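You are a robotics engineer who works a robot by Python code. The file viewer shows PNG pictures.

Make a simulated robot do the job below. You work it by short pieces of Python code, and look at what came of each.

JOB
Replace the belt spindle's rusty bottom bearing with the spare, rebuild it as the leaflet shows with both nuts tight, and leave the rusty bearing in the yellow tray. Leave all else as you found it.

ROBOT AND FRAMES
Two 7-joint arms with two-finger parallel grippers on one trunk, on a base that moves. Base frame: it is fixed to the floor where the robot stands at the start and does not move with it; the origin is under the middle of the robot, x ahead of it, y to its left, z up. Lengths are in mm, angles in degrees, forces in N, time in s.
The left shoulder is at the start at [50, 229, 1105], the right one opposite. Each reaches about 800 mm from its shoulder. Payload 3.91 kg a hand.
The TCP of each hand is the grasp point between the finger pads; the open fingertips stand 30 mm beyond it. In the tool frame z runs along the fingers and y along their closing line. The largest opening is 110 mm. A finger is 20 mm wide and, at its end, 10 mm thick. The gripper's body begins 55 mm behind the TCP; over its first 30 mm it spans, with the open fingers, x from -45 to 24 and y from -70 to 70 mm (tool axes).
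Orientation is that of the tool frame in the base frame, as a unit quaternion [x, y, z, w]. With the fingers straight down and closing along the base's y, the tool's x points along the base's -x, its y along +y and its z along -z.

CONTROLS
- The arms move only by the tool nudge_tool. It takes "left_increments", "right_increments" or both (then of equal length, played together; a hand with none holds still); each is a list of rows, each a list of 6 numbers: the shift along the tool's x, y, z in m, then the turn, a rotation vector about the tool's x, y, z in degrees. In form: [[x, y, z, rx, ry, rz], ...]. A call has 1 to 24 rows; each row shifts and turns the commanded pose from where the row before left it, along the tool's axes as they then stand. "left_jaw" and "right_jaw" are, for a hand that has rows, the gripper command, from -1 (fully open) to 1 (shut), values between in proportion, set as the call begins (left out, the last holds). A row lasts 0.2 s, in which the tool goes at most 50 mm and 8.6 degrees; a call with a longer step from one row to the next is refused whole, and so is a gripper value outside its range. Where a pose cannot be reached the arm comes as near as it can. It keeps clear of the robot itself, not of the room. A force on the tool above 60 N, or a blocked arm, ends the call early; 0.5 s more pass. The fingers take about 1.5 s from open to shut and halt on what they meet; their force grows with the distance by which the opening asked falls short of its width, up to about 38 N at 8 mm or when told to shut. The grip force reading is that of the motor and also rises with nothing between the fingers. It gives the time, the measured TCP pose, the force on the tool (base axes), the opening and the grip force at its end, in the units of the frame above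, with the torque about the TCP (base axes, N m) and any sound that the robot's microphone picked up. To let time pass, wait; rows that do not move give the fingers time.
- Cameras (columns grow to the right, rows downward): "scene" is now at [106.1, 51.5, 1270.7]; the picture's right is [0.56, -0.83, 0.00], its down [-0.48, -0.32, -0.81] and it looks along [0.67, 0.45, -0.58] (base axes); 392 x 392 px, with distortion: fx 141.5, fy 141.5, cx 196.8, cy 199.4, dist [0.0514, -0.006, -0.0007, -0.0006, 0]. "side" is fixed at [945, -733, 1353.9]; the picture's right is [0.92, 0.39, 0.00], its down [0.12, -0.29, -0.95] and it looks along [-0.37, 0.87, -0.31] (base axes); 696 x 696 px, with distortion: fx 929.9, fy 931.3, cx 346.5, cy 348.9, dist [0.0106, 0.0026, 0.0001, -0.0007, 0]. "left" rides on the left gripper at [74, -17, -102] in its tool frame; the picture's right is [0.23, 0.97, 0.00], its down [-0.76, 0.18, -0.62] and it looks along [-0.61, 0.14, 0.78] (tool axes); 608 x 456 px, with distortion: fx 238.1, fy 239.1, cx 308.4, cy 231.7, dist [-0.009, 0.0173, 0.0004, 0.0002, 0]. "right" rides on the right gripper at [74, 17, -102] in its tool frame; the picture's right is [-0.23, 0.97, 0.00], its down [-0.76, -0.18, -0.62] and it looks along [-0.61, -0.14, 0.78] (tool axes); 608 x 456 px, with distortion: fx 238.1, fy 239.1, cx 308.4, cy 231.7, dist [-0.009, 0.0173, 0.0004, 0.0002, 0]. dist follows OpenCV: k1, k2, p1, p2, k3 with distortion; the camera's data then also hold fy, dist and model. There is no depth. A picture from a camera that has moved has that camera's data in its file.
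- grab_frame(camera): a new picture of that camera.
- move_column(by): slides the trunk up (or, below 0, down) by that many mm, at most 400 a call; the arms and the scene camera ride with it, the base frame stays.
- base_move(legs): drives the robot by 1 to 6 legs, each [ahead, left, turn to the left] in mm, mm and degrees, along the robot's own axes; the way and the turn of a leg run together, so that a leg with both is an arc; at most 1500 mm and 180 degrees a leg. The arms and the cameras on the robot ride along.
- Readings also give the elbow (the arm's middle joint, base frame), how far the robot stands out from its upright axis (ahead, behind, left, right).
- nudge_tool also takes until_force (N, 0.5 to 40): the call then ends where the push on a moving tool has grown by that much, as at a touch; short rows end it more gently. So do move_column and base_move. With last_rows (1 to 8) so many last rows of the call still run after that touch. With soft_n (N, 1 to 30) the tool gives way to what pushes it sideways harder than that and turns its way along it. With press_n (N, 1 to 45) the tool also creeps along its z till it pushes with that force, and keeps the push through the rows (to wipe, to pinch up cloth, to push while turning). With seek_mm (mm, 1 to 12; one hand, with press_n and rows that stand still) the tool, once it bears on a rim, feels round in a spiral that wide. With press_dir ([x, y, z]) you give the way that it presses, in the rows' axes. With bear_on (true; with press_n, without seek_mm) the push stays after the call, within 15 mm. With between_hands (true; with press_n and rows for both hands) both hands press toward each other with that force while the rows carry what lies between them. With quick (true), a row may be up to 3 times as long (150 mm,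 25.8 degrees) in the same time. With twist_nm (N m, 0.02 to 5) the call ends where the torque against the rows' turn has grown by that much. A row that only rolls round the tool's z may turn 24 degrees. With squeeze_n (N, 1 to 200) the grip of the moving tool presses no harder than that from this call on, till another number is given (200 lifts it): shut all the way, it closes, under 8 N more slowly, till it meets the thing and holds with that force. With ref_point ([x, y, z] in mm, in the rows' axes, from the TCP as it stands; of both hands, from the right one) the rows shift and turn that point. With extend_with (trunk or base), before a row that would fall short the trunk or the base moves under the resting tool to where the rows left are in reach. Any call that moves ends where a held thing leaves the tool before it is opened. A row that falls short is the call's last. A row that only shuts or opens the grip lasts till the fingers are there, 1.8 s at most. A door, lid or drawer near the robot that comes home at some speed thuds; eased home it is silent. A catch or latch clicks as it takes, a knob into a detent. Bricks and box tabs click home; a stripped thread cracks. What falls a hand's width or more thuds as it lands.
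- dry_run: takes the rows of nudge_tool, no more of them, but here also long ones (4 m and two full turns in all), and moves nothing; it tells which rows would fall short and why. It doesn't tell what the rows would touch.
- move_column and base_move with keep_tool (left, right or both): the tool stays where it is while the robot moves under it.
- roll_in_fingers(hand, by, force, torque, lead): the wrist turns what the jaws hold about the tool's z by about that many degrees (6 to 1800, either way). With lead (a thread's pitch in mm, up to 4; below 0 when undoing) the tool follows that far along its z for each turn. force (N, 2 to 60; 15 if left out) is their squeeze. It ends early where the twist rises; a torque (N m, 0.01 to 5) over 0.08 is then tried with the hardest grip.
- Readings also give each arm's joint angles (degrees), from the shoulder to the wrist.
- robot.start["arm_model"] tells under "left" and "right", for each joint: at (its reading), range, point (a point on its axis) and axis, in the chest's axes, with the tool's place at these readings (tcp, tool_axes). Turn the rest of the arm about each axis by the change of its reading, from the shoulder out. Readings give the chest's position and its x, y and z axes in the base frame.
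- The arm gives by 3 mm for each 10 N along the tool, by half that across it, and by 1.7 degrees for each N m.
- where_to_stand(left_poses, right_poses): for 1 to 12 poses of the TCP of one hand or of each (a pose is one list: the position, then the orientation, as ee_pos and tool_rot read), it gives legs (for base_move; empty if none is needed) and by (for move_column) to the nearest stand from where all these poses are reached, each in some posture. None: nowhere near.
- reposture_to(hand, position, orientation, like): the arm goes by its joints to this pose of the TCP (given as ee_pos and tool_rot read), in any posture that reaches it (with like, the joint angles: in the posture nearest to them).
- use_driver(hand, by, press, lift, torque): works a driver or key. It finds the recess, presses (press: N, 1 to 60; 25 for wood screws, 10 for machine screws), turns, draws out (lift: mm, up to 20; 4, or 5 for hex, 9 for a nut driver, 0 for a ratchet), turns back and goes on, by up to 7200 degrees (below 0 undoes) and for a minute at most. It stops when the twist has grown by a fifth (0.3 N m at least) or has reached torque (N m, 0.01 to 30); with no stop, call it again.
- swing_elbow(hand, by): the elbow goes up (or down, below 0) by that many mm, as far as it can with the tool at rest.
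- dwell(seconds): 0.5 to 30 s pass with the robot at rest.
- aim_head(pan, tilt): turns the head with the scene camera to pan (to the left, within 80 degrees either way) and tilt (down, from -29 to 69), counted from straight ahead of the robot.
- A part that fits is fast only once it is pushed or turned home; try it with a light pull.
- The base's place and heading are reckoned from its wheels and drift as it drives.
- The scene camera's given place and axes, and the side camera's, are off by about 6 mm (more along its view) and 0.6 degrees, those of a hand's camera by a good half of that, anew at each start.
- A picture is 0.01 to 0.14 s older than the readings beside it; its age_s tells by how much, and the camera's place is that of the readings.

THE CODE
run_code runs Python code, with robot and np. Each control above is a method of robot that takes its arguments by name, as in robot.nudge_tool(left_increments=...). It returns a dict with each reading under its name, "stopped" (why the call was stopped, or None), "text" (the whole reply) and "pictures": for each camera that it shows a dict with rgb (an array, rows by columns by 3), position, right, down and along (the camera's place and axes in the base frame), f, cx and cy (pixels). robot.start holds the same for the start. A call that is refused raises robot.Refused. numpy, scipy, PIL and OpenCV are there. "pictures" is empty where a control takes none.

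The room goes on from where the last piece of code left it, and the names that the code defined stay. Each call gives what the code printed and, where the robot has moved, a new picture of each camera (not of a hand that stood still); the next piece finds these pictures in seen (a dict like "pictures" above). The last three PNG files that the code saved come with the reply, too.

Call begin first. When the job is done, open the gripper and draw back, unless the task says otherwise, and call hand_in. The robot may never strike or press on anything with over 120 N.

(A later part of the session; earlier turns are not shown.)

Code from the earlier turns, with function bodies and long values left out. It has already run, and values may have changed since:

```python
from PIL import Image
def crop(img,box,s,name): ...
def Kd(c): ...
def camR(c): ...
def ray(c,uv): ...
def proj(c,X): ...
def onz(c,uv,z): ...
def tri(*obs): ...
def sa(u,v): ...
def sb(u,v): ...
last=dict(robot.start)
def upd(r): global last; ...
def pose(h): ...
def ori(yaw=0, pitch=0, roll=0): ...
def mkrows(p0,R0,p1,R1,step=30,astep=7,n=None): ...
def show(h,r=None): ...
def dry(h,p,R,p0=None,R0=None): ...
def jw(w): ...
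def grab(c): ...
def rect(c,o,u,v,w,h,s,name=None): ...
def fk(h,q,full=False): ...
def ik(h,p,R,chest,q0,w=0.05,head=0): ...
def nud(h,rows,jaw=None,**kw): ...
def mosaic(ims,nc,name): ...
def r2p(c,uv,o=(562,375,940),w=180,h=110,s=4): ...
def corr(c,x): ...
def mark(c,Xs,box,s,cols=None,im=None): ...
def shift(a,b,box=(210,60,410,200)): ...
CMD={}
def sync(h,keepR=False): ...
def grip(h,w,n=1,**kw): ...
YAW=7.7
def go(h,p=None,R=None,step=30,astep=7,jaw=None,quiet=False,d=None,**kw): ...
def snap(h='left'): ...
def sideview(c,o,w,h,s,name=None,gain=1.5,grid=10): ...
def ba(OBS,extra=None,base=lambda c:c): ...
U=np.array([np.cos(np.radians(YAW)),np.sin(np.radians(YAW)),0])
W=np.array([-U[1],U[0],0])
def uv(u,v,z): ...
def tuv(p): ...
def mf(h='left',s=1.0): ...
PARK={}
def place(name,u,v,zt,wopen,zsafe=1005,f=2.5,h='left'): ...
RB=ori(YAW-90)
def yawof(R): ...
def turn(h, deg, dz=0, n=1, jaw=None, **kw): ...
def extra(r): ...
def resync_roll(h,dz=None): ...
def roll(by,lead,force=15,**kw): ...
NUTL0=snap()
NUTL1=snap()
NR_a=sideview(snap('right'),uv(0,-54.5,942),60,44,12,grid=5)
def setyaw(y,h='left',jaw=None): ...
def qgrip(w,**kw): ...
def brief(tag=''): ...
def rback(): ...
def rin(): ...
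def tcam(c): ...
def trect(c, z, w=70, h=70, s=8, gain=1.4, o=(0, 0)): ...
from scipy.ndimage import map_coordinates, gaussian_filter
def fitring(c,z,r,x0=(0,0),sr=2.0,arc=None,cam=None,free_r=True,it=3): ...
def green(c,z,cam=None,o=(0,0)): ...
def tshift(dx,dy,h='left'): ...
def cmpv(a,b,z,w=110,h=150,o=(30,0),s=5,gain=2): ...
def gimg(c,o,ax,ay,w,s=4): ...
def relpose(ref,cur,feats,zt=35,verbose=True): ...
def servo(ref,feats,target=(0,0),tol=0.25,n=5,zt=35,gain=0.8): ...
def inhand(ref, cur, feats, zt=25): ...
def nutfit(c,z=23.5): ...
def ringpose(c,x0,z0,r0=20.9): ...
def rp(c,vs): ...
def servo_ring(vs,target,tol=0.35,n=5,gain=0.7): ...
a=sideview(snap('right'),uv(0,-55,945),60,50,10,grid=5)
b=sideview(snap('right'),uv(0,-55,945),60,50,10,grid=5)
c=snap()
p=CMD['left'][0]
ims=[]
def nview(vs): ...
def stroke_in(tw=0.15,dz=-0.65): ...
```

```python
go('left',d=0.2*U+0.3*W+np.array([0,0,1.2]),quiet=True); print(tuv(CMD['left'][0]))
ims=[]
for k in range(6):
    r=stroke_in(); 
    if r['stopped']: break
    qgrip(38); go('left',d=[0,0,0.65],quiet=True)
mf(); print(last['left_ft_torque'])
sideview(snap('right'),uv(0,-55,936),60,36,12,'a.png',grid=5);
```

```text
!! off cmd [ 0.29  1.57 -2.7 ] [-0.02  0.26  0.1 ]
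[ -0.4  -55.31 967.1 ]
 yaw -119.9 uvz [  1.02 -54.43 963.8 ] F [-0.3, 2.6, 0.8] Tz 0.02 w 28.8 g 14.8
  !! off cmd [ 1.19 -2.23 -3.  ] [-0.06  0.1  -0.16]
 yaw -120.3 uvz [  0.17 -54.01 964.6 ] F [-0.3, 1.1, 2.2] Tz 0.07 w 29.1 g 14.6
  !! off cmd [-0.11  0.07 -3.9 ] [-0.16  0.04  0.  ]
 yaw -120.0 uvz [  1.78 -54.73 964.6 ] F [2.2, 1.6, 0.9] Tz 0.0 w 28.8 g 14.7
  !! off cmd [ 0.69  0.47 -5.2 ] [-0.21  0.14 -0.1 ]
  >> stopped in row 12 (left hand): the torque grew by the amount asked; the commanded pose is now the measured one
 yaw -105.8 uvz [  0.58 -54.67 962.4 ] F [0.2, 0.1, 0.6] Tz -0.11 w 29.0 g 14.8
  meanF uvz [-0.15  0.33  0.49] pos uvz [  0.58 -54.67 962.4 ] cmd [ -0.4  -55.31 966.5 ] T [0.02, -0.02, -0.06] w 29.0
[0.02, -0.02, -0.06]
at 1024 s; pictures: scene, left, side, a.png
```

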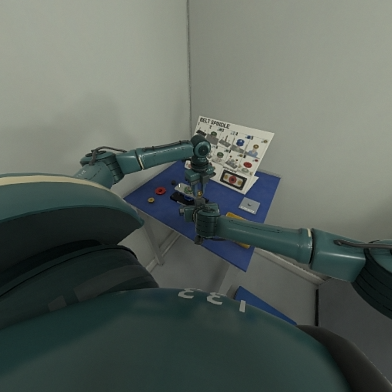

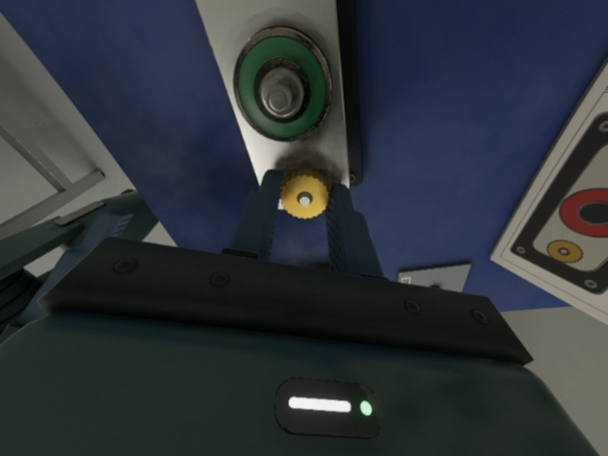

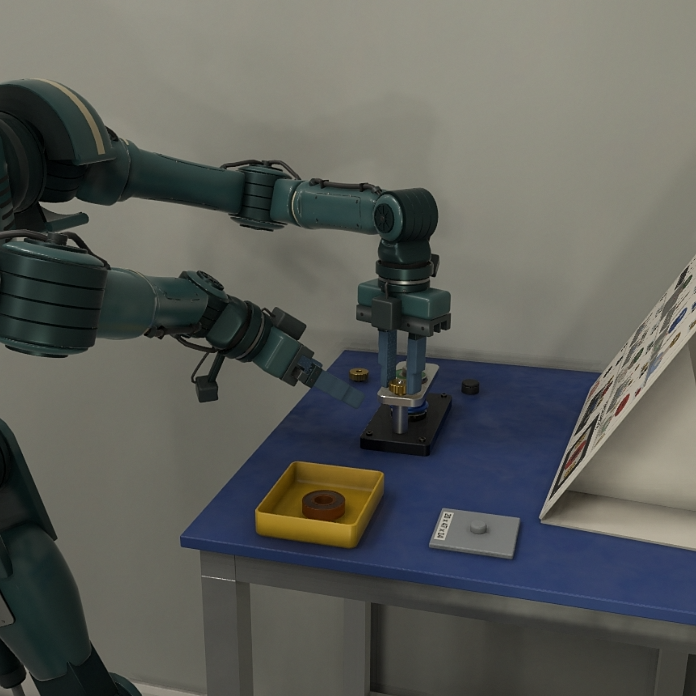

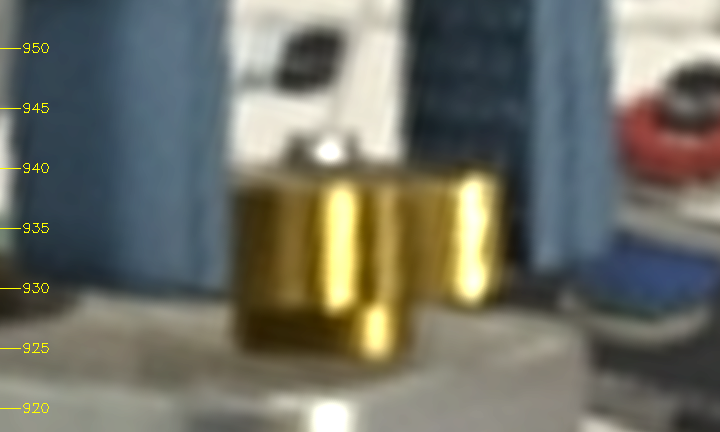

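```python
def resync():
    pm,Rm=pose('left'); CMD['left']=(pm,Rm)
qgrip(38); resync()
go('left',uv(0.7,-55,963),ori(YAW-90+25)); mf(s=.5)
def tz(n=4):
    v=[]
    for i in range(n):
        r=upd(robot.dwell(seconds=0.5)); v.append(r['left_ft_torque'][2])
    return float(np.mean(v))
t0=tz(6); qgrip(None,squeeze_n=200); mf(s=.5); print('zero',t0,tz()); K0=snap()
for i in range(14):
    turn('left',-1.0); t=tz(3); print(round(yawof(CMD['left'][1]),1),round(yawof(pose('left')[1]),1),round(t,3),last['left_mean force'],last['left_gripper_width'])
    if t-t0>0.4: break
K1=snap()
mosaic([trect(x,21.5,44,44,14) for x in(K0,K1)],2,'a.png')
```

```text
left t 1026.4 p [567.1 316.2 962.9] z [-0.002, -0.004, -1.0] yaw -57.2 F [-0.6, -0.8, -0.3] T [0.01, 0.02, 0.01] w 37.9 g 0.0 stop: None
  meanF uvz [0.44 0.27 0.04] pos uvz [  0.75 -54.19 963.  ] cmd [  0.7 -55.  963. ] T [0.02, -0.05, 0.01] w 37.9
  meanF uvz [-0.66 -0.47  0.05] pos uvz [  0.63 -54.27 963.  ] cmd [  0.7 -55.  963. ] T [0.0, 0.04, -0.01] w 28.6
zero -0.0016666666666666668 -0.0075
-58.3 -57.7 0.083 [0.09, -0.34, 0.25] 28.6
-59.3 -59.2 0.073 [-2.0, 2.09, -0.09] 28.6
-60.3 -60.0 0.08 [0.78, 0.07, 0.26] 28.7
-61.3 -60.9 0.053 [-0.04, -0.27, 0.28] 28.7
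-62.3 -61.8 0.09 [-0.22, -0.26, -0.04] 28.7
-63.3 -62.9 0.09 [-0.11, -0.03, 0.09] 28.7
-64.3 -63.9 0.087 [0.11, -0.03, -0.29] 28.7
-65.3 -64.8 0.093 [-0.35, -0.1, 0.21] 28.7
-66.3 -66.1 0.077 [0.15, -0.19, -0.36] 28.7
-67.3 -67.0 0.08 [-0.65, -0.15, -0.07] 28.7
-68.3 -68.0 0.087 [-2.6, -1.83, -0.28] 28.7
-69.3 -69.0 0.073 [-2.03, -1.52, -0.06] 28.7
-70.3 -69.8 0.1 [-2.07, -1.54, -0.11] 28.7
-71.3 -70.9 0.053 [-1.29, -0.66, -3.46] 28.7
at 1061 s; pictures: scene, left, side, a.png
```

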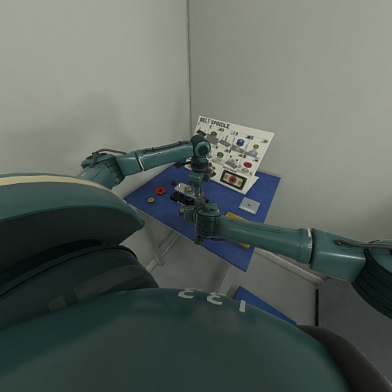

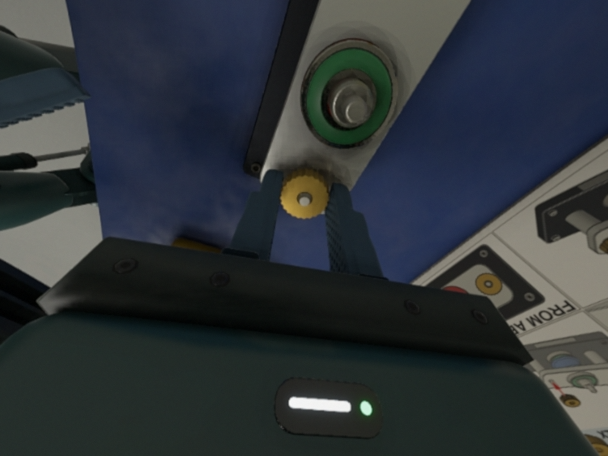

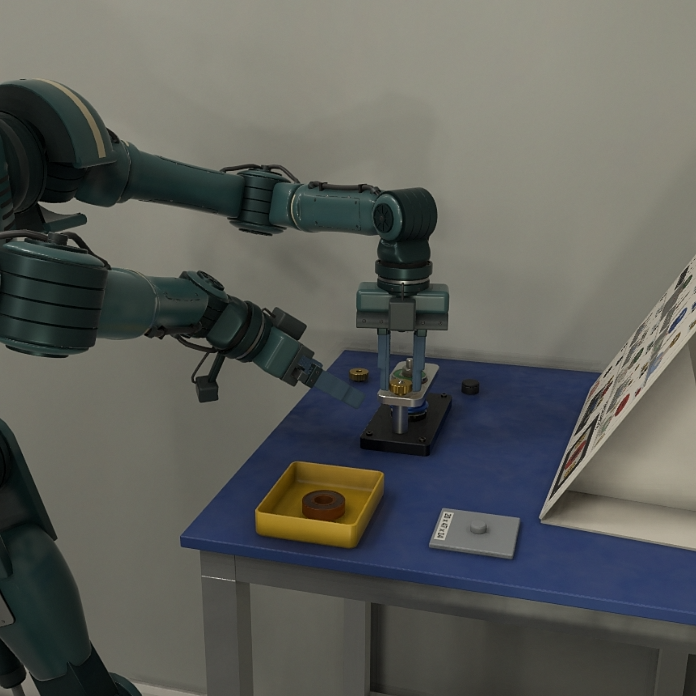

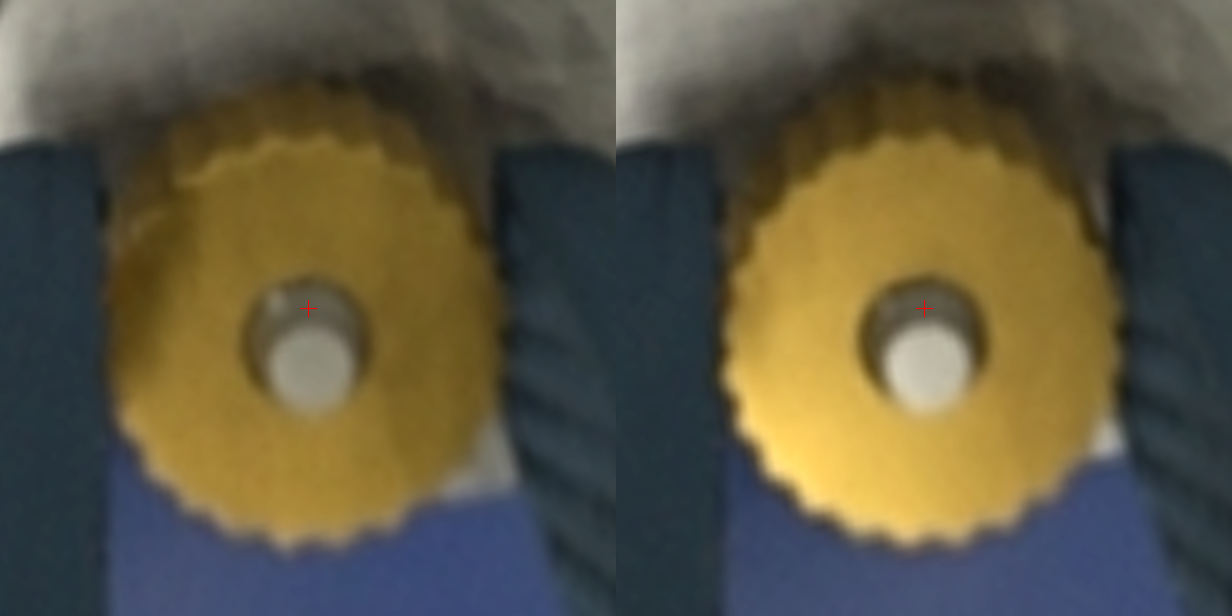

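```python
for i in range(30):
    turn('left',-1.5); t=tz(2); print(round(yawof(CMD['left'][1]),1),round(yawof(pose('left')[1]),1),round(t,3),last['left_mean force'],last['left_gripper_width'])
    if t-t0>0.35: break
K2=snap()
mosaic([trect(x,21.5,44,44,14) for x in(K1,K2)],2,'a.png')
```

```text
-72.8 -72.3 0.105 [-1.2, -0.76, -3.17] 28.7
-74.3 -74.1 0.13 [-2.74, 0.29, -3.04] 28.7
-75.8 -75.4 0.09 [-2.88, -0.04, -2.62] 28.7
-77.3 -76.8 0.125 [-3.21, 0.57, -0.18] 28.7
-78.8 -78.6 0.12 [-3.11, 0.36, -0.11] 28.7
-80.3 -79.9 0.13 [-3.39, 0.91, 0.07] 28.7
-81.8 -81.2 0.075 [-2.85, 0.52, -0.02] 28.7
-83.3 -82.9 0.105 [-2.61, 1.03, -2.17] 28.7
-84.8 -84.3 0.105 [-3.38, 0.95, -1.69] 28.7
-86.3 -85.9 0.16 [-2.72, 1.31, -1.7] 28.7
-87.8 -87.2 0.09 [-3.11, 1.74, -1.63] 28.7
-89.3 -88.9 0.12 [-3.06, 1.1, -1.86] 28.7
-90.8 -90.3 0.095 [-0.85, -0.47, -1.84] 28.7
-92.3 -91.9 0.13 [-1.13, -0.56, 0.28] 28.7
-93.8 -93.3 0.105 [-0.2, -0.87, -0.09] 28.7
-95.3 -94.7 0.125 [-0.79, -0.64, -0.1] 28.7
-96.8 -96.5 0.11 [-2.3, 1.42, -0.1] 28.7
-98.3 -97.9 0.13 [-2.28, 1.12, 0.0] 28.7
-99.8 -99.2 0.115 [-2.62, 1.04, -1.64] 28.7
-101.3 -101.0 0.11 [-3.49, 1.61, -2.15] 28.7
-102.8 -102.3 0.12 [-0.87, -0.55, -3.13] 28.7
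-104.3 -103.8 0.155 [-1.24, -1.15, -3.1] 28.7
-105.8 -105.3 0.14 [-1.35, -1.57, -3.09] 28.7
-107.3 -107.0 0.13 [-1.35, -0.73, -3.08] 28.7
-108.8 -108.4 0.14 [-1.06, -0.87, -3.15] 28.7
-110.3 -109.8 0.145 [-1.0, -1.02, -2.96] 28.7
-111.8 -111.2 0.105 [-0.98, -0.95, -3.46] 28.7
-113.3 -112.8 0.13 [-0.83, -0.86, 0.08] 28.7
-114.8 -114.5 0.135 [-0.33, -0.44, 0.01] 28.7
-116.3 -115.7 0.15 [-2.29, 1.45, 0.01] 28.7
at 1105 s; pictures: scene, left, side, a.png
```

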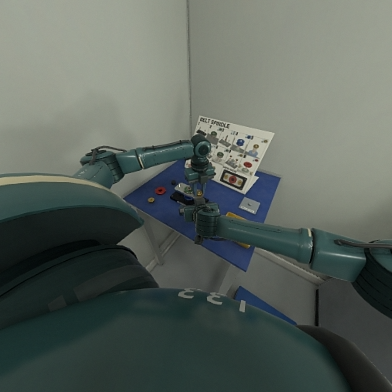

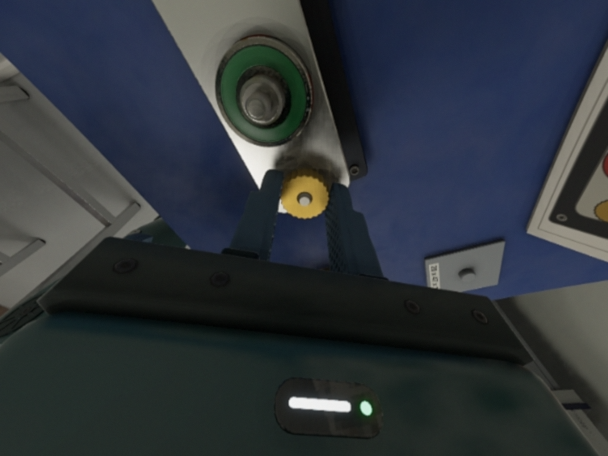

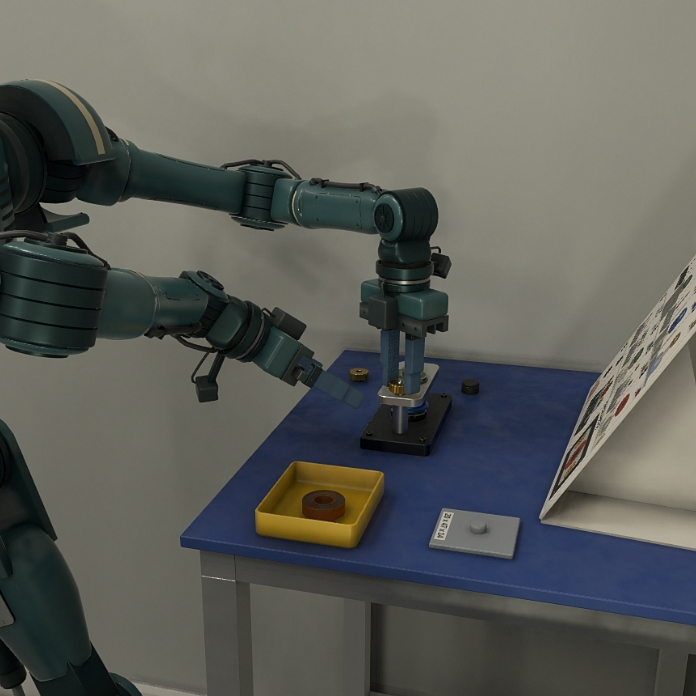

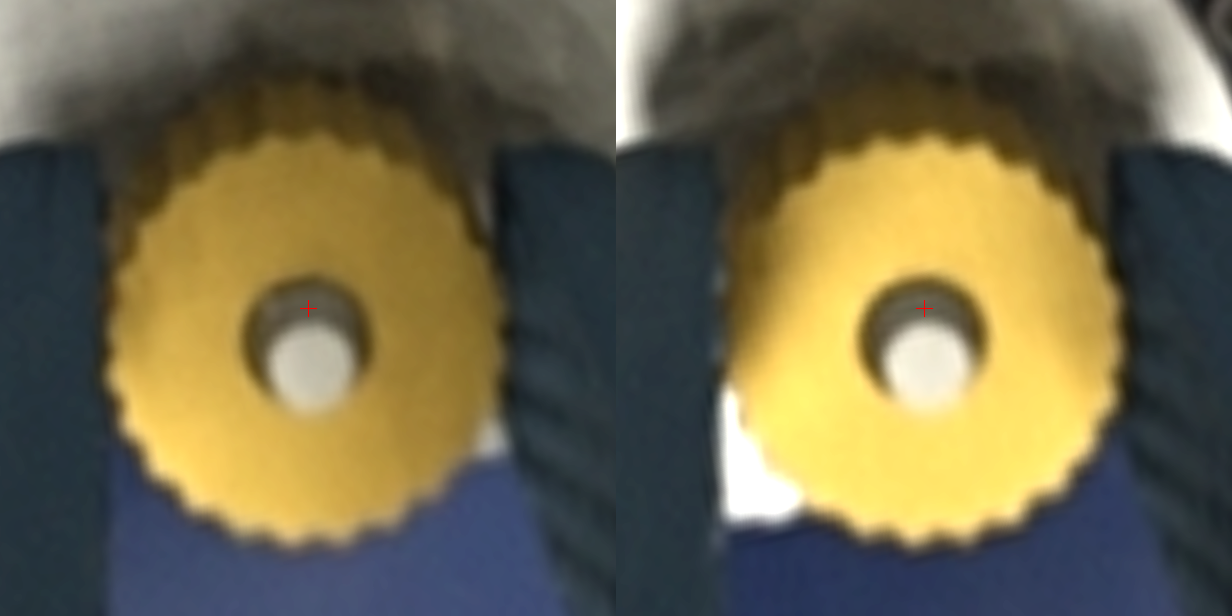

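```python
def teeth(c,z=21.5):
    q=fitring(c,z,14.4,(-2.5,0),sr=2.0); th=np.radians(np.r_[np.arange(115,246,0.5)])
    X=np.stack([q[0]+q[2]*np.cos(th),q[1]+q[2]*np.sin(th),np.full(len(th),z)],-1); p=proj(tcam(c),X); im=c['rgb'].astype(float); v=map_coordinates(im[...,0]-im[...,2],[p[:,1],p[:,0]],order=3); v=v-gaussian_filter(v,30)
    ns=np.arange(18,36); a=[(v*np.exp(-1j*n*th)).sum() for n in ns]; n=ns[np.argmax(np.abs(a))]; return n,round(float(np.degrees(np.angle(a[np.argmax(np.abs(a))]))/n),1)
print([teeth(x) for x in(K0,K1,K2)])
qgrip(38); go('left',uv(0.3,-54.8,963),ori(YAW-90+35)); qgrip(None,squeeze_n=200); mf(s=.5); print(teeth(snap()))
for i in range(12):
    turn('left',-5,n=4); t=tz(4); print(round(yawof(CMD['left'][1]),1),round(yawof(pose('left')[1]),1),round(t,3),last['left_mean force'],last['left_gripper_width'],teeth(snap()))
    if t-t0>0.25: break
```

```text
[(np.int64(24), -5.0), (np.int64(24), -4.3), (np.int64(24), -2.8)]
left t 1108.6 p [567.4 316.1 964.6] z [0.003, -0.003, -1.0] yaw -46.9 F [0.6, 0.7, 0.0] T [0.03, -0.03, -0.01] w 37.5 g 0.3 stop: None
  meanF uvz [-2.25 -1.28  0.1 ] pos uvz [  0.51 -54.46 964.4 ] cmd [  0.3 -54.8 963. ] T [-0.04, 0.06, 0.01] w 28.4
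(np.int64(24), 4.1)
-52.3 -52.2 0.113 [-2.33, -1.54, -0.18] 28.4 (np.int64(24), 4.6)
-57.3 -56.8 0.125 [0.04, -0.15, -0.03] 28.4 (np.int64(24), 4.4)
-62.3 -61.8 0.145 [-0.26, 0.15, 0.47] 28.4 (np.int64(24), 4.3)
-67.3 -67.2 0.128 [1.66, -1.25, 0.21] 28.4 (np.int64(24), 4.0)
-72.3 -71.8 0.113 [0.0, 0.42, -0.26] 28.4 (np.int64(24), 3.7)
-77.3 -76.8 0.143 [0.27, 0.03, -0.39] 28.4 (np.int64(24), 4.4)
-82.3 -82.2 0.155 [-0.06, 0.49, 2.18] 28.4 (np.int64(24), 4.2)
-87.3 -86.8 0.133 [0.0, 0.05, 0.06] 28.4 (np.int64(24), 4.3)
-92.3 -91.6 0.173 [-0.22, 0.33, 0.01] 28.4 (np.int64(24), 4.8)
-97.3 -96.6 0.178 [-0.56, 0.24, 0.15] 28.3 (np.int64(24), 5.9)
-102.3 -102.0 0.205 [-0.23, 0.03, 0.01] 28.3 (np.int64(24), 6.5)
-107.3 -106.7 0.148 [-1.16, -0.89, -2.8] 28.4 (np.int64(24), -7.4)
at 1154 s; pictures: scene, left, side
```

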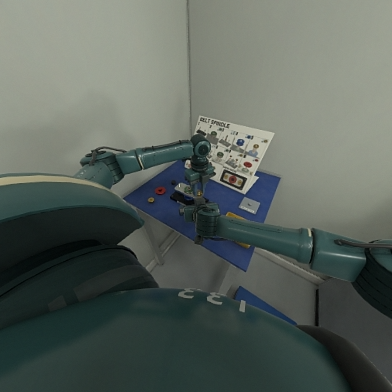

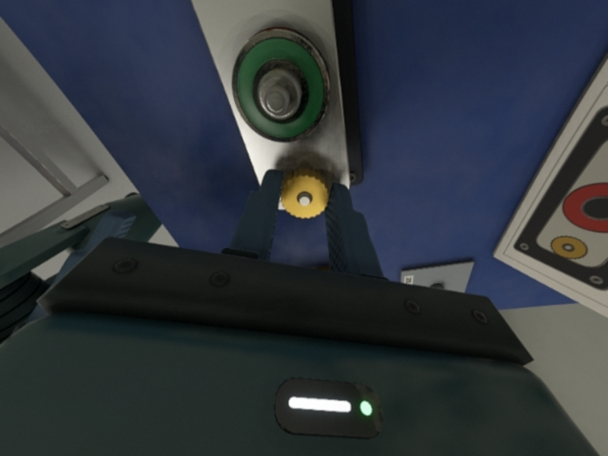

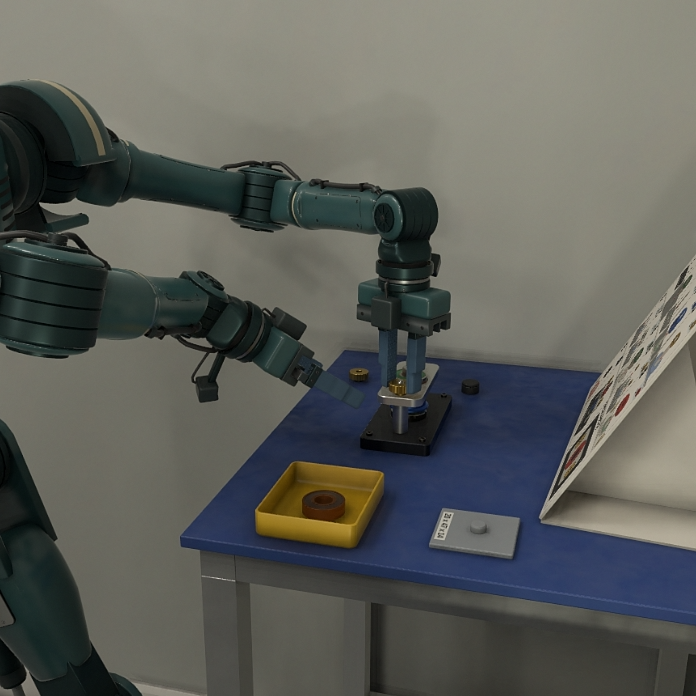

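```python
print(teeth(snap())); qgrip(38); upd(robot.dwell(seconds=1)); print(teeth(snap()))
go('left',d=[0,0,42],step=8); cr=snap('right')
mosaic([sideview(x,uv(0,-55,936),60,36,12,grid=5) for x in(DISC_r,cr)] if 'DISC_r' in globals() else [NR_a[:432],sideview(cr,uv(0,-54.5,946),60,36,12,grid=5)],2,'b.png')
pk=PARK['nutL']
go('left',uv(0,-55,1008),RB,jaw=jw(42)); rback()
go('left',uv(-110,150,1008),step=20); print(last['left_elbow'],last['stands out'])
go('left',uv(-110,150,922),step=12); c=snap()
FE_nL=[(-110,150,874,36),(-30,165,870,58)]
relpose(pk['up'],c,FE_nL,zt=50)
go('left',uv(-110,150,899),step=3,until_force=3)
c,d=servo(pk['open'],FE_nL,tol=0.35,zt=25)
print(nutfit(pk['open']),nutfit(c))
```

```text
(np.int64(24), -7.3)
(np.int64(24), -6.7)
left t 1158.7 p [ 566.9  314.4 1006.4] z [-0.005, -0.004, -1.0] yaw -107.2 F [-0.9, 0.6, -0.3] T [0.01, 0.0, 0.02] w 37.7 g 0.0 stop: None
left t 1160.3 p [ 566.9  316.4 1008.3] z [-0.004, -0.005, -1.0] yaw -82.3 F [0.4, 0.4, 0.8] T [0.03, 0.0, 0.01] w 42.0 g 0.1 stop: None
right t 1162.2 p [ 448.3  128.6 1029. ] z [0.524, 0.63, -0.573] yaw 50.2 F [0.0, 0.0, 0.2] T [0.0, 0.02, 0.01] w 109.9 g 0.1 stop: None
left t 1165.0 p [ 428.4  504.  1009. ] z [-0.002, -0.006, -1.0] yaw -82.3 F [0.1, 0.1, 1.0] T [-0.01, 0.01, -0.02] w 42.0 g 0.1 stop: None
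[131.6, 497.2, 1246.0] [420.0, 295.0, 642.0, 295.0]
left t 1167.0 p [429.4 504.1 921.1] z [-0.004, -0.005, -1.0] yaw -82.3 F [-0.4, 0.2, -1.0] T [-0.02, 0.02, -0.02] w 42.0 g 0.1 stop: None
  rel uvz [-1.71 -0.9  -0.  ] rot [ 0.02 -0.01 -0.02] cc [0.98, 0.95] res 0.01
left t 1169.4 p [428.1 502.7 898.2] z [-0.004, -0.005, -1.0] yaw -82.3 F [-0.2, 0.5, -0.2] T [-0.01, -0.02, -0.01] w 42.0 g 0.0 stop: None
  rel uvz [-1.33 -1.21  1.39] rot [ 0.03 -0.01 -0.02] cc [0.97, 0.94] res 0.01
  rel uvz [ 0.42 -0.23  1.47] rot [ 0.02 -0.01 -0.01] cc [0.98, 0.94] res 0.01
  rel uvz [ 0.35 -0.2   1.43] rot [ 0.02 -0.01 -0.02] cc [0.98, 0.94] res 0.01
  rel uvz [ 0.35 -0.17  1.46] rot [ 0.03 -0.01 -0.02] cc [0.98, 0.94] res 0.01
  rel uvz [-1.12  0.25  1.55] rot [ 0.02 -0.01 -0.02] cc [0.98, 0.95] res 0.01
(array([-2.82,  0.  , 14.4 ,  0.13]), array([-3.05,  0.  ,  4.48,  0.08])) (array([-2.26,  0.96, 14.21,  0.13]), array([-2.39,  0.92,  4.36,  0.02]))
at 1173 s; pictures: scene, right, left, side, b.png
```

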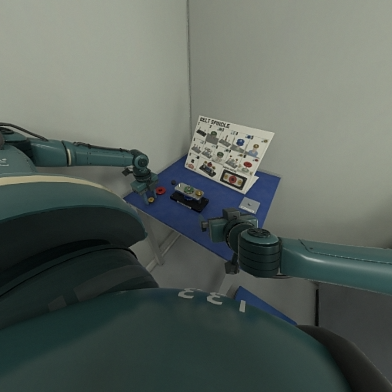

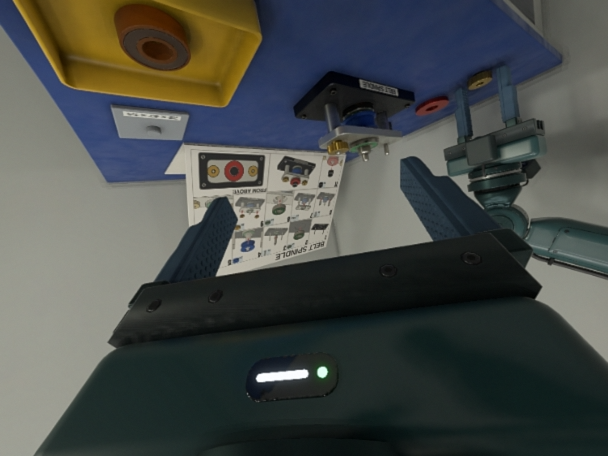

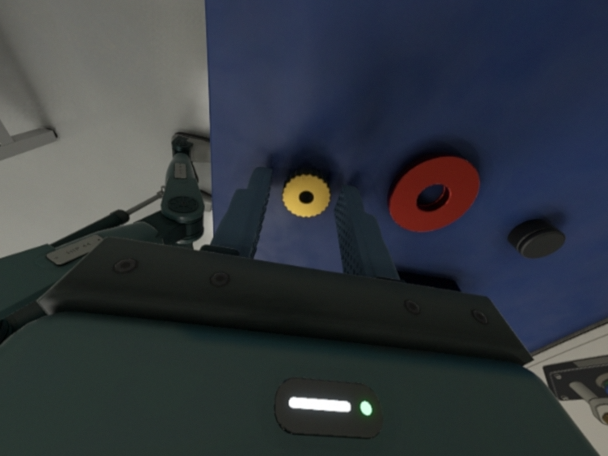

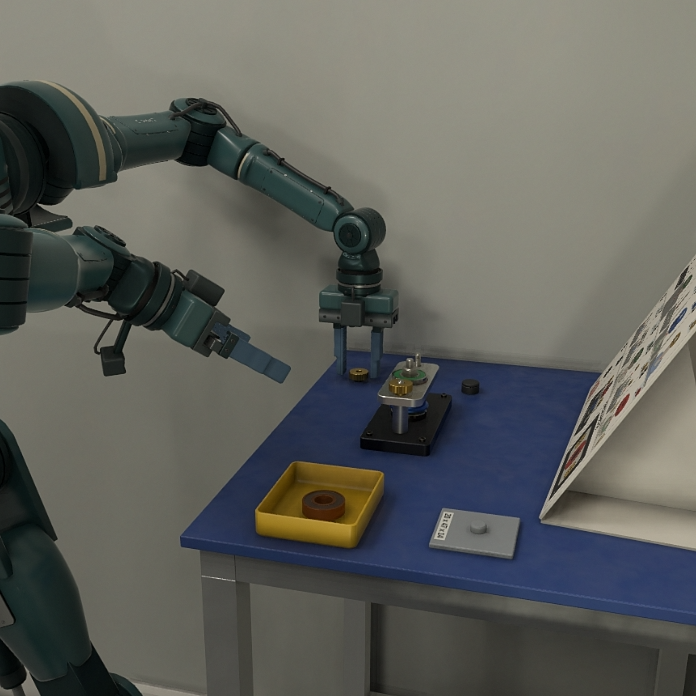

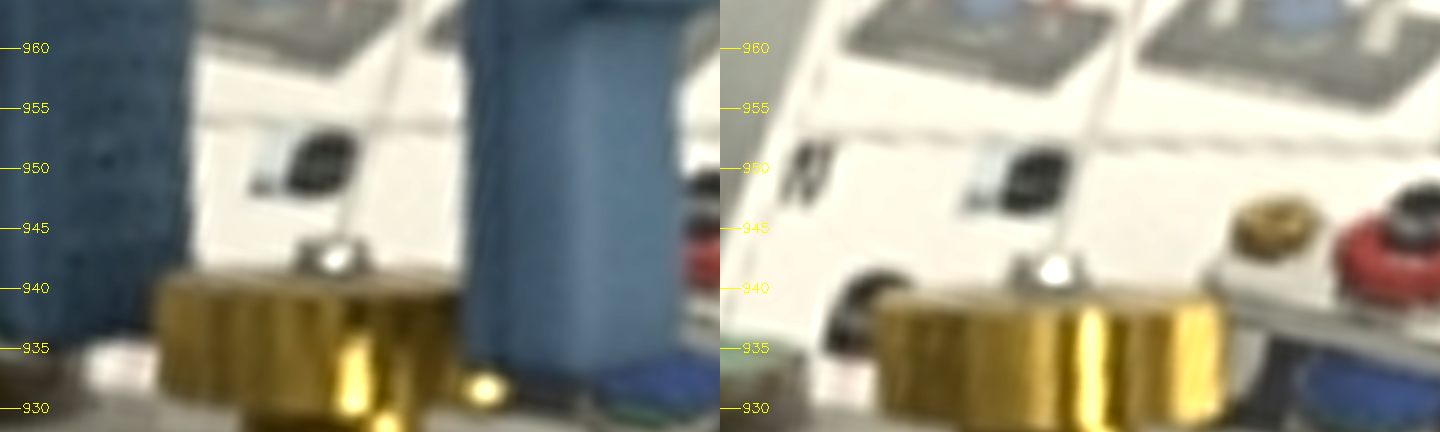

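```python
go('left',d=[0,0,-1.0],quiet=True)
for k in range(4):
    c=snap(); q=nutfit(c)[1]; print(nutfit(c)); e=q[:2]-np.array([-1.6,0])
    if abs(e[0])<0.4 and abs(e[1])<0.9: break
    tshift(*(0.7*e))
grip('left',None,squeeze_n=15); c=snap(); print(nutfit(c),nutfit(NUTL1))
go('left',d=[0,0,10],step=2,until_force=6)
go('left',uv(-110,150,1005),step=12)
go('left',uv(0.3,54.8,1005),step=12); rin()
go('left',uv(0.3,54.8,987),step=3,until_force=3); mf(s=.5)
c=snap(); print(nutfit(c))
FE_NL=[(34,79,879,16),(-34,79,879,16),(-30,165,870,58),(60,150,876,32)]
relpose(NUTL0,NUTL1,FE_NL,zt=38); relpose(NUTL0,c,FE_NL,zt=38); print(nutfit(NUTL0),nutfit(NUTL1))
Image.fromarray(np.hstack([trect(x,23.5,80,130,5,o=(10,0)) for x in(NUTL0,NUTL1,c)])).save('a.png')
sideview(snap('right'),uv(0,55,945),60,50,10,'b.png',grid=5);
```

```text
(array([-2.86,  1.07, 14.32,  0.16]), array([-3.  ,  1.04,  4.42,  0.02]))
(array([-1.87,  0.48, 14.33,  0.15]), array([-2.04,  0.43,  4.42,  0.  ]))
(array([-0.94, -0.12, 14.34,  0.16]), array([-1.15, -0.14,  4.42,  0.08]))
(array([-0.98, -0.08, 14.35,  0.24]), array([-1.2 , -0.08,  4.44,  0.04]))
left t 1178.5 p [430.6 502.8 898.4] z [-0.004, -0.005, -1.0] yaw -82.3 F [-0.9, -0.3, -0.2] T [0.02, 0.03, -0.01] w 29.1 g 12.4 stop: None
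(array([-1.5 , -0.02, 14.33,  0.23]), array([-1.68, -0.07,  4.44,  0.01])) (array([-2.88, -0.01, 14.43,  0.26]), array([-3.08,  0.01,  4.53,  0.08]))
left t 1180.4 p [430.4 503.4 909.3] z [-0.004, -0.005, -1.0] yaw -82.3 F [0.5, 0.2, -0.4] T [-0.01, -0.02, -0.01] w 29.1 g 12.6 stop: None
left t 1182.6 p [ 429.5  503.3 1005.6] z [-0.004, -0.005, -1.0] yaw -82.3 F [-0.8, 0.5, -0.2] T [-0.03, 0.01, -0.02] w 29.1 g 12.7 stop: None
left t 1185.5 p [ 552.9  423.8 1004.1] z [-0.004, -0.005, -1.0] yaw -82.3 F [0.0, -0.5, -1.4] T [0.03, 0.0, -0.01] w 29.1 g 12.7 stop: None
right t 1188.0 p [483.6 255.1 959.3] z [0.524, 0.627, -0.576] yaw 50.1 F [0.6, -0.4, 0.1] T [0.01, 0.0, 0.01] w 109.9 g 0.1 stop: None
left t 1189.5 p [552.  424.2 987.1] z [-0.004, -0.005, -1.0] yaw -82.3 F [0.3, -0.5, -1.4] T [0.02, -0.05, 0.03] w 29.1 g 12.3 stop: None
  meanF uvz [ 0.12  0.12 -0.12] pos uvz [  0.18  55.07 987.2 ] cmd [  0.3  54.8 987. ] T [-0.03, 0.02, 0.0] w 29.1
(array([-1.52, -0.13, 14.37,  0.29]), array([-1.65, -0.07,  4.5 ,  0.06]))
  rel uvz [ 1.11 -0.59 20.09] rot [ 0.2  -0.11  0.72] cc [0.85, 0.85, 0.9] res 0.64
  rel uvz [ 0.13 -1.45 16.92] rot [ 0.07 -0.14  0.08] cc [0.87, 0.88, 0.95] res 0.24
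(array([-2.91,  0.01, 14.4 ,  0.25]), array([-2.2 , -0.17,  3.03,  0.01])) (array([-2.88, -0.01, 14.43,  0.26]), array([-3.08,  0.01,  4.53,  0.08]))
at 1191 s; pictures: scene, right, left, side, a.png, b.png
```

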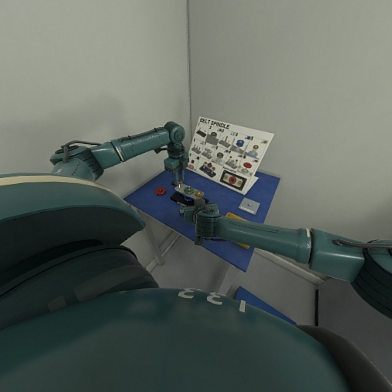

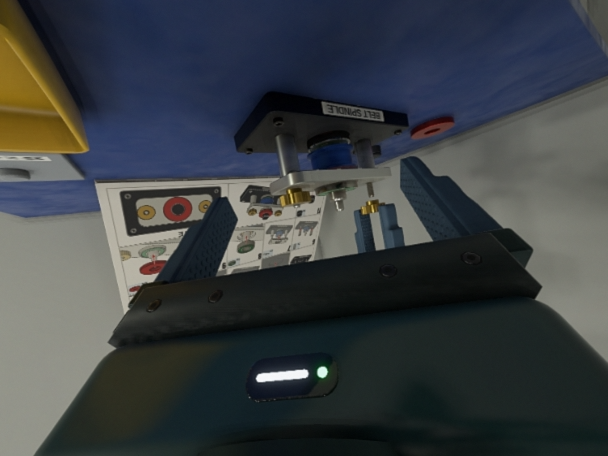

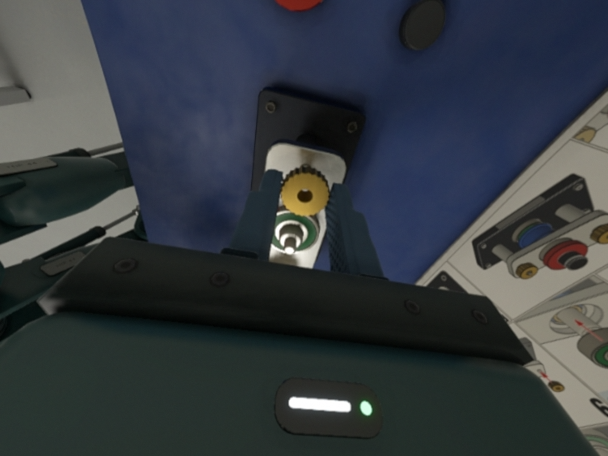

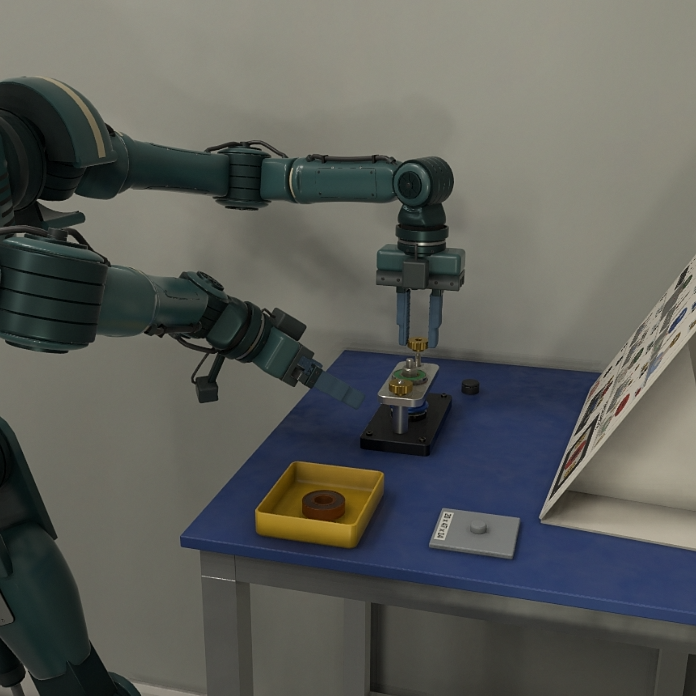

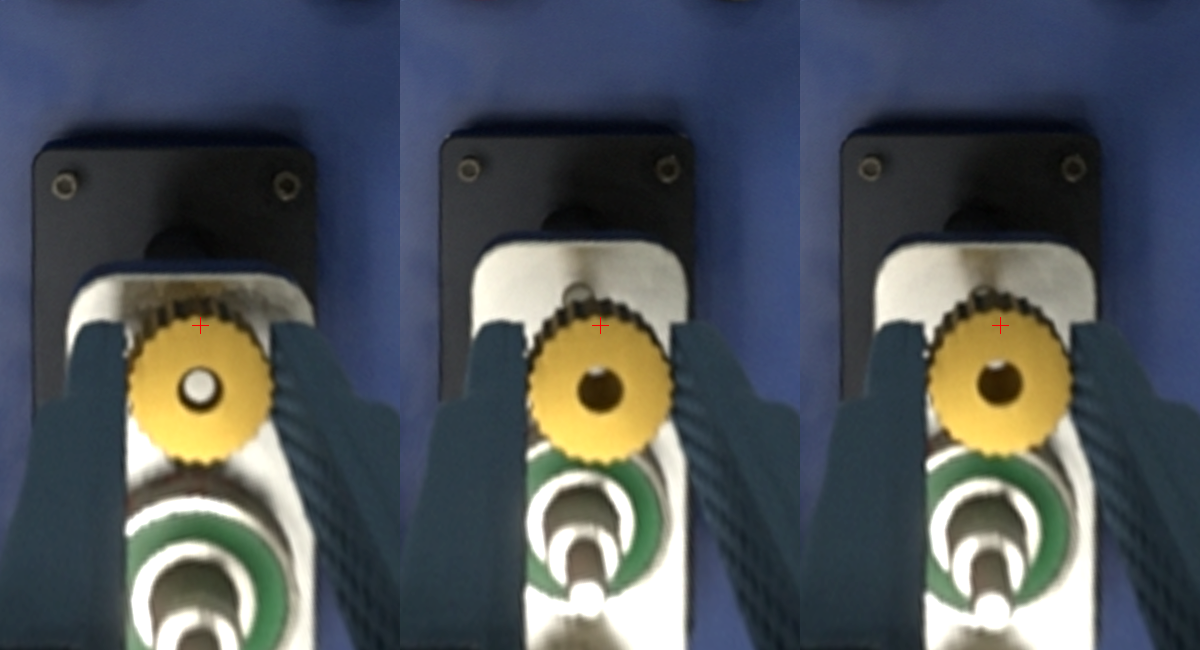

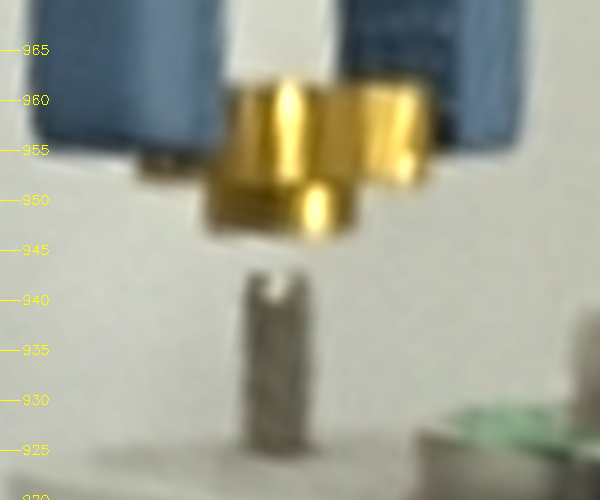

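```python
r=go('left',d=[0,0,-21],step=0.9,until_force=4); mf(s=.5); c=snap(); d,_=relpose(NUTL0,c,FE_NL,zt=38)
sideview(snap('right'),uv(0,55,945),60,50,10,'b.png',grid=5);
```

```text
>> stopped in row 23 (left hand): the force on the tool changed by as much as was asked; the commanded pose now lies on the row's line, as far along as the tool got
left t 1196.2 p [551.9 423.9 969.9] z [-0.004, -0.005, -1.0] yaw -82.3 F [0.0, -0.7, -0.5] T [-0.05, 0.0, 0.01] w 29.1 g 12.9 stop: stopped in row 23 (left hand): the force on the tool changed by as much as was asked; the commanded pose now lies on the row's line, as far along as the tool got
  meanF uvz [ 0.39 -0.05  0.21] pos uvz [  0.13  54.68 969.9 ] cmd [  0.3  54.8 969.9] T [-0.01, 0.0, -0.01] w 29.1
  rel uvz [-0.25 -0.7   1.05] rot [-0.08  0.01 -0.29] cc [0.9, 0.89, 0.94] res 0.27
at 1198 s; pictures: scene, left, side, b.png
```

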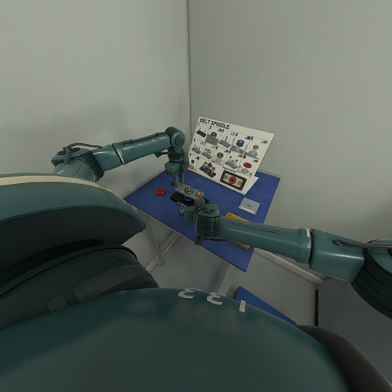

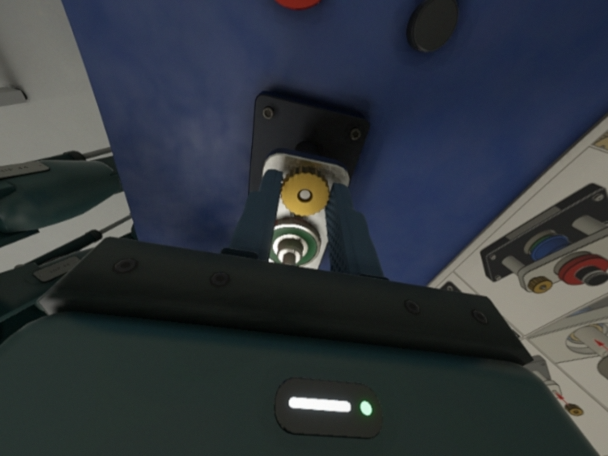

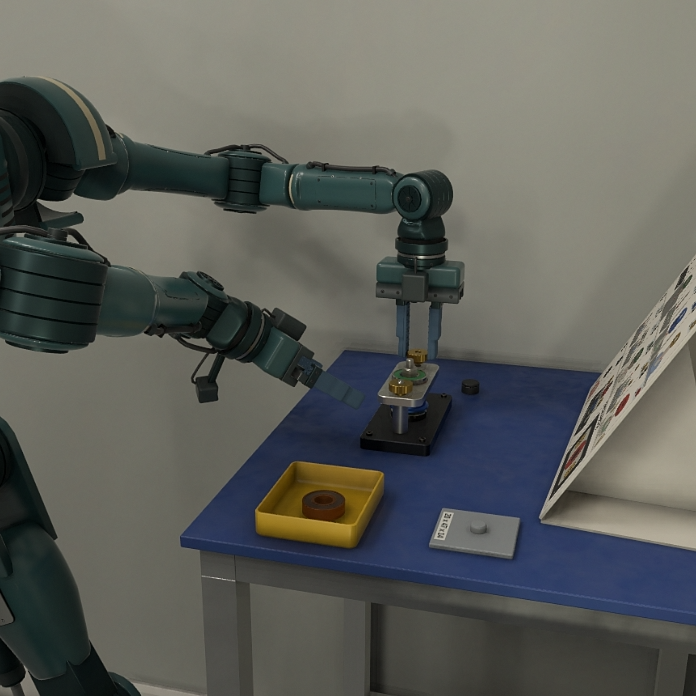

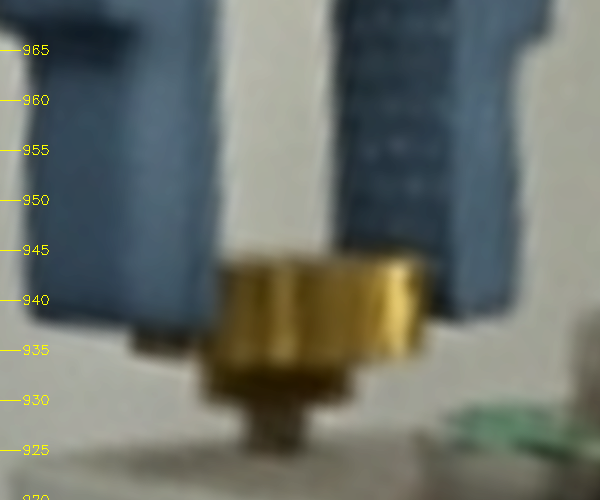

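```python
go('left',d=[0,0,-0.8],quiet=True)
r=turn('left',-40,-0.2,4,twist_nm=0.2); brief('start'); qgrip(38); tot=40
ims=[nview(55)]
for k in range(10):
    zt=max(966,969.3-0.62*k); p=CMD['left'][0].copy(); p[2]=0.5*(p[2]+last['left_ee_pos'][2]); CMD['left']=(p,CMD['left'][1]); go('left',[p[0],p[1],zt],quiet=True)
    r=stroke_in(); tot+=60-yawof(pose('left')[1])
    if r['stopped']: break
    qgrip(38)
    if k in(1,5): ims.append(nview(55))
print('total',tot); ims.append(nview(55)); mosaic(ims,len(ims),'a.png')
```

```text
start yaw -122.4 uvz [ -0.07  54.7  969.7 ] F [-2.0, -1.9, 2.4] Tz 0.01 w 29.1 g 13.0
 yaw -119.8 uvz [  0.18  55.78 968.3 ] F [-0.3, -0.4, 3.1] Tz 0.03 w 29.2 g 14.2
 yaw -119.8 uvz [  0.29  55.87 966.4 ] F [-3.8, 2.3, 2.3] Tz 0.0 w 29.1 g 14.1
 yaw -120.3 uvz [  0.28  54.35 966.6 ] F [-1.6, -0.8, -0.7] Tz 0.04 w 28.9 g 14.8
 yaw -120.3 uvz [ -0.6   53.77 967.3 ] F [-0.9, -1.2, 3.6] Tz 0.03 w 28.7 g 14.5
 yaw -119.7 uvz [  0.5   55.23 967.3 ] F [-2.1, 1.9, 2.9] Tz 0.05 w 28.9 g 14.5
 yaw -119.9 uvz [ -0.24  54.22 965.6 ] F [-3.2, -1.2, -0.6] Tz 0.03 w 29.0 g 14.3
 yaw -120.0 uvz [ -0.77  53.99 964.4 ] F [-3.0, -0.1, 2.0] Tz 0.03 w 28.8 g 14.8
  >> stopped in row 12 (left hand): the torque grew by the amount asked; the commanded pose is now the measured one
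 yaw -110.1 uvz [ -0.59  55.38 965.4 ] F [0.2, 1.2, 0.6] Tz -0.11 w 28.7 g 14.8
total 1469.9445821652062
at 1258 s; pictures: scene, left, side, a.png
```

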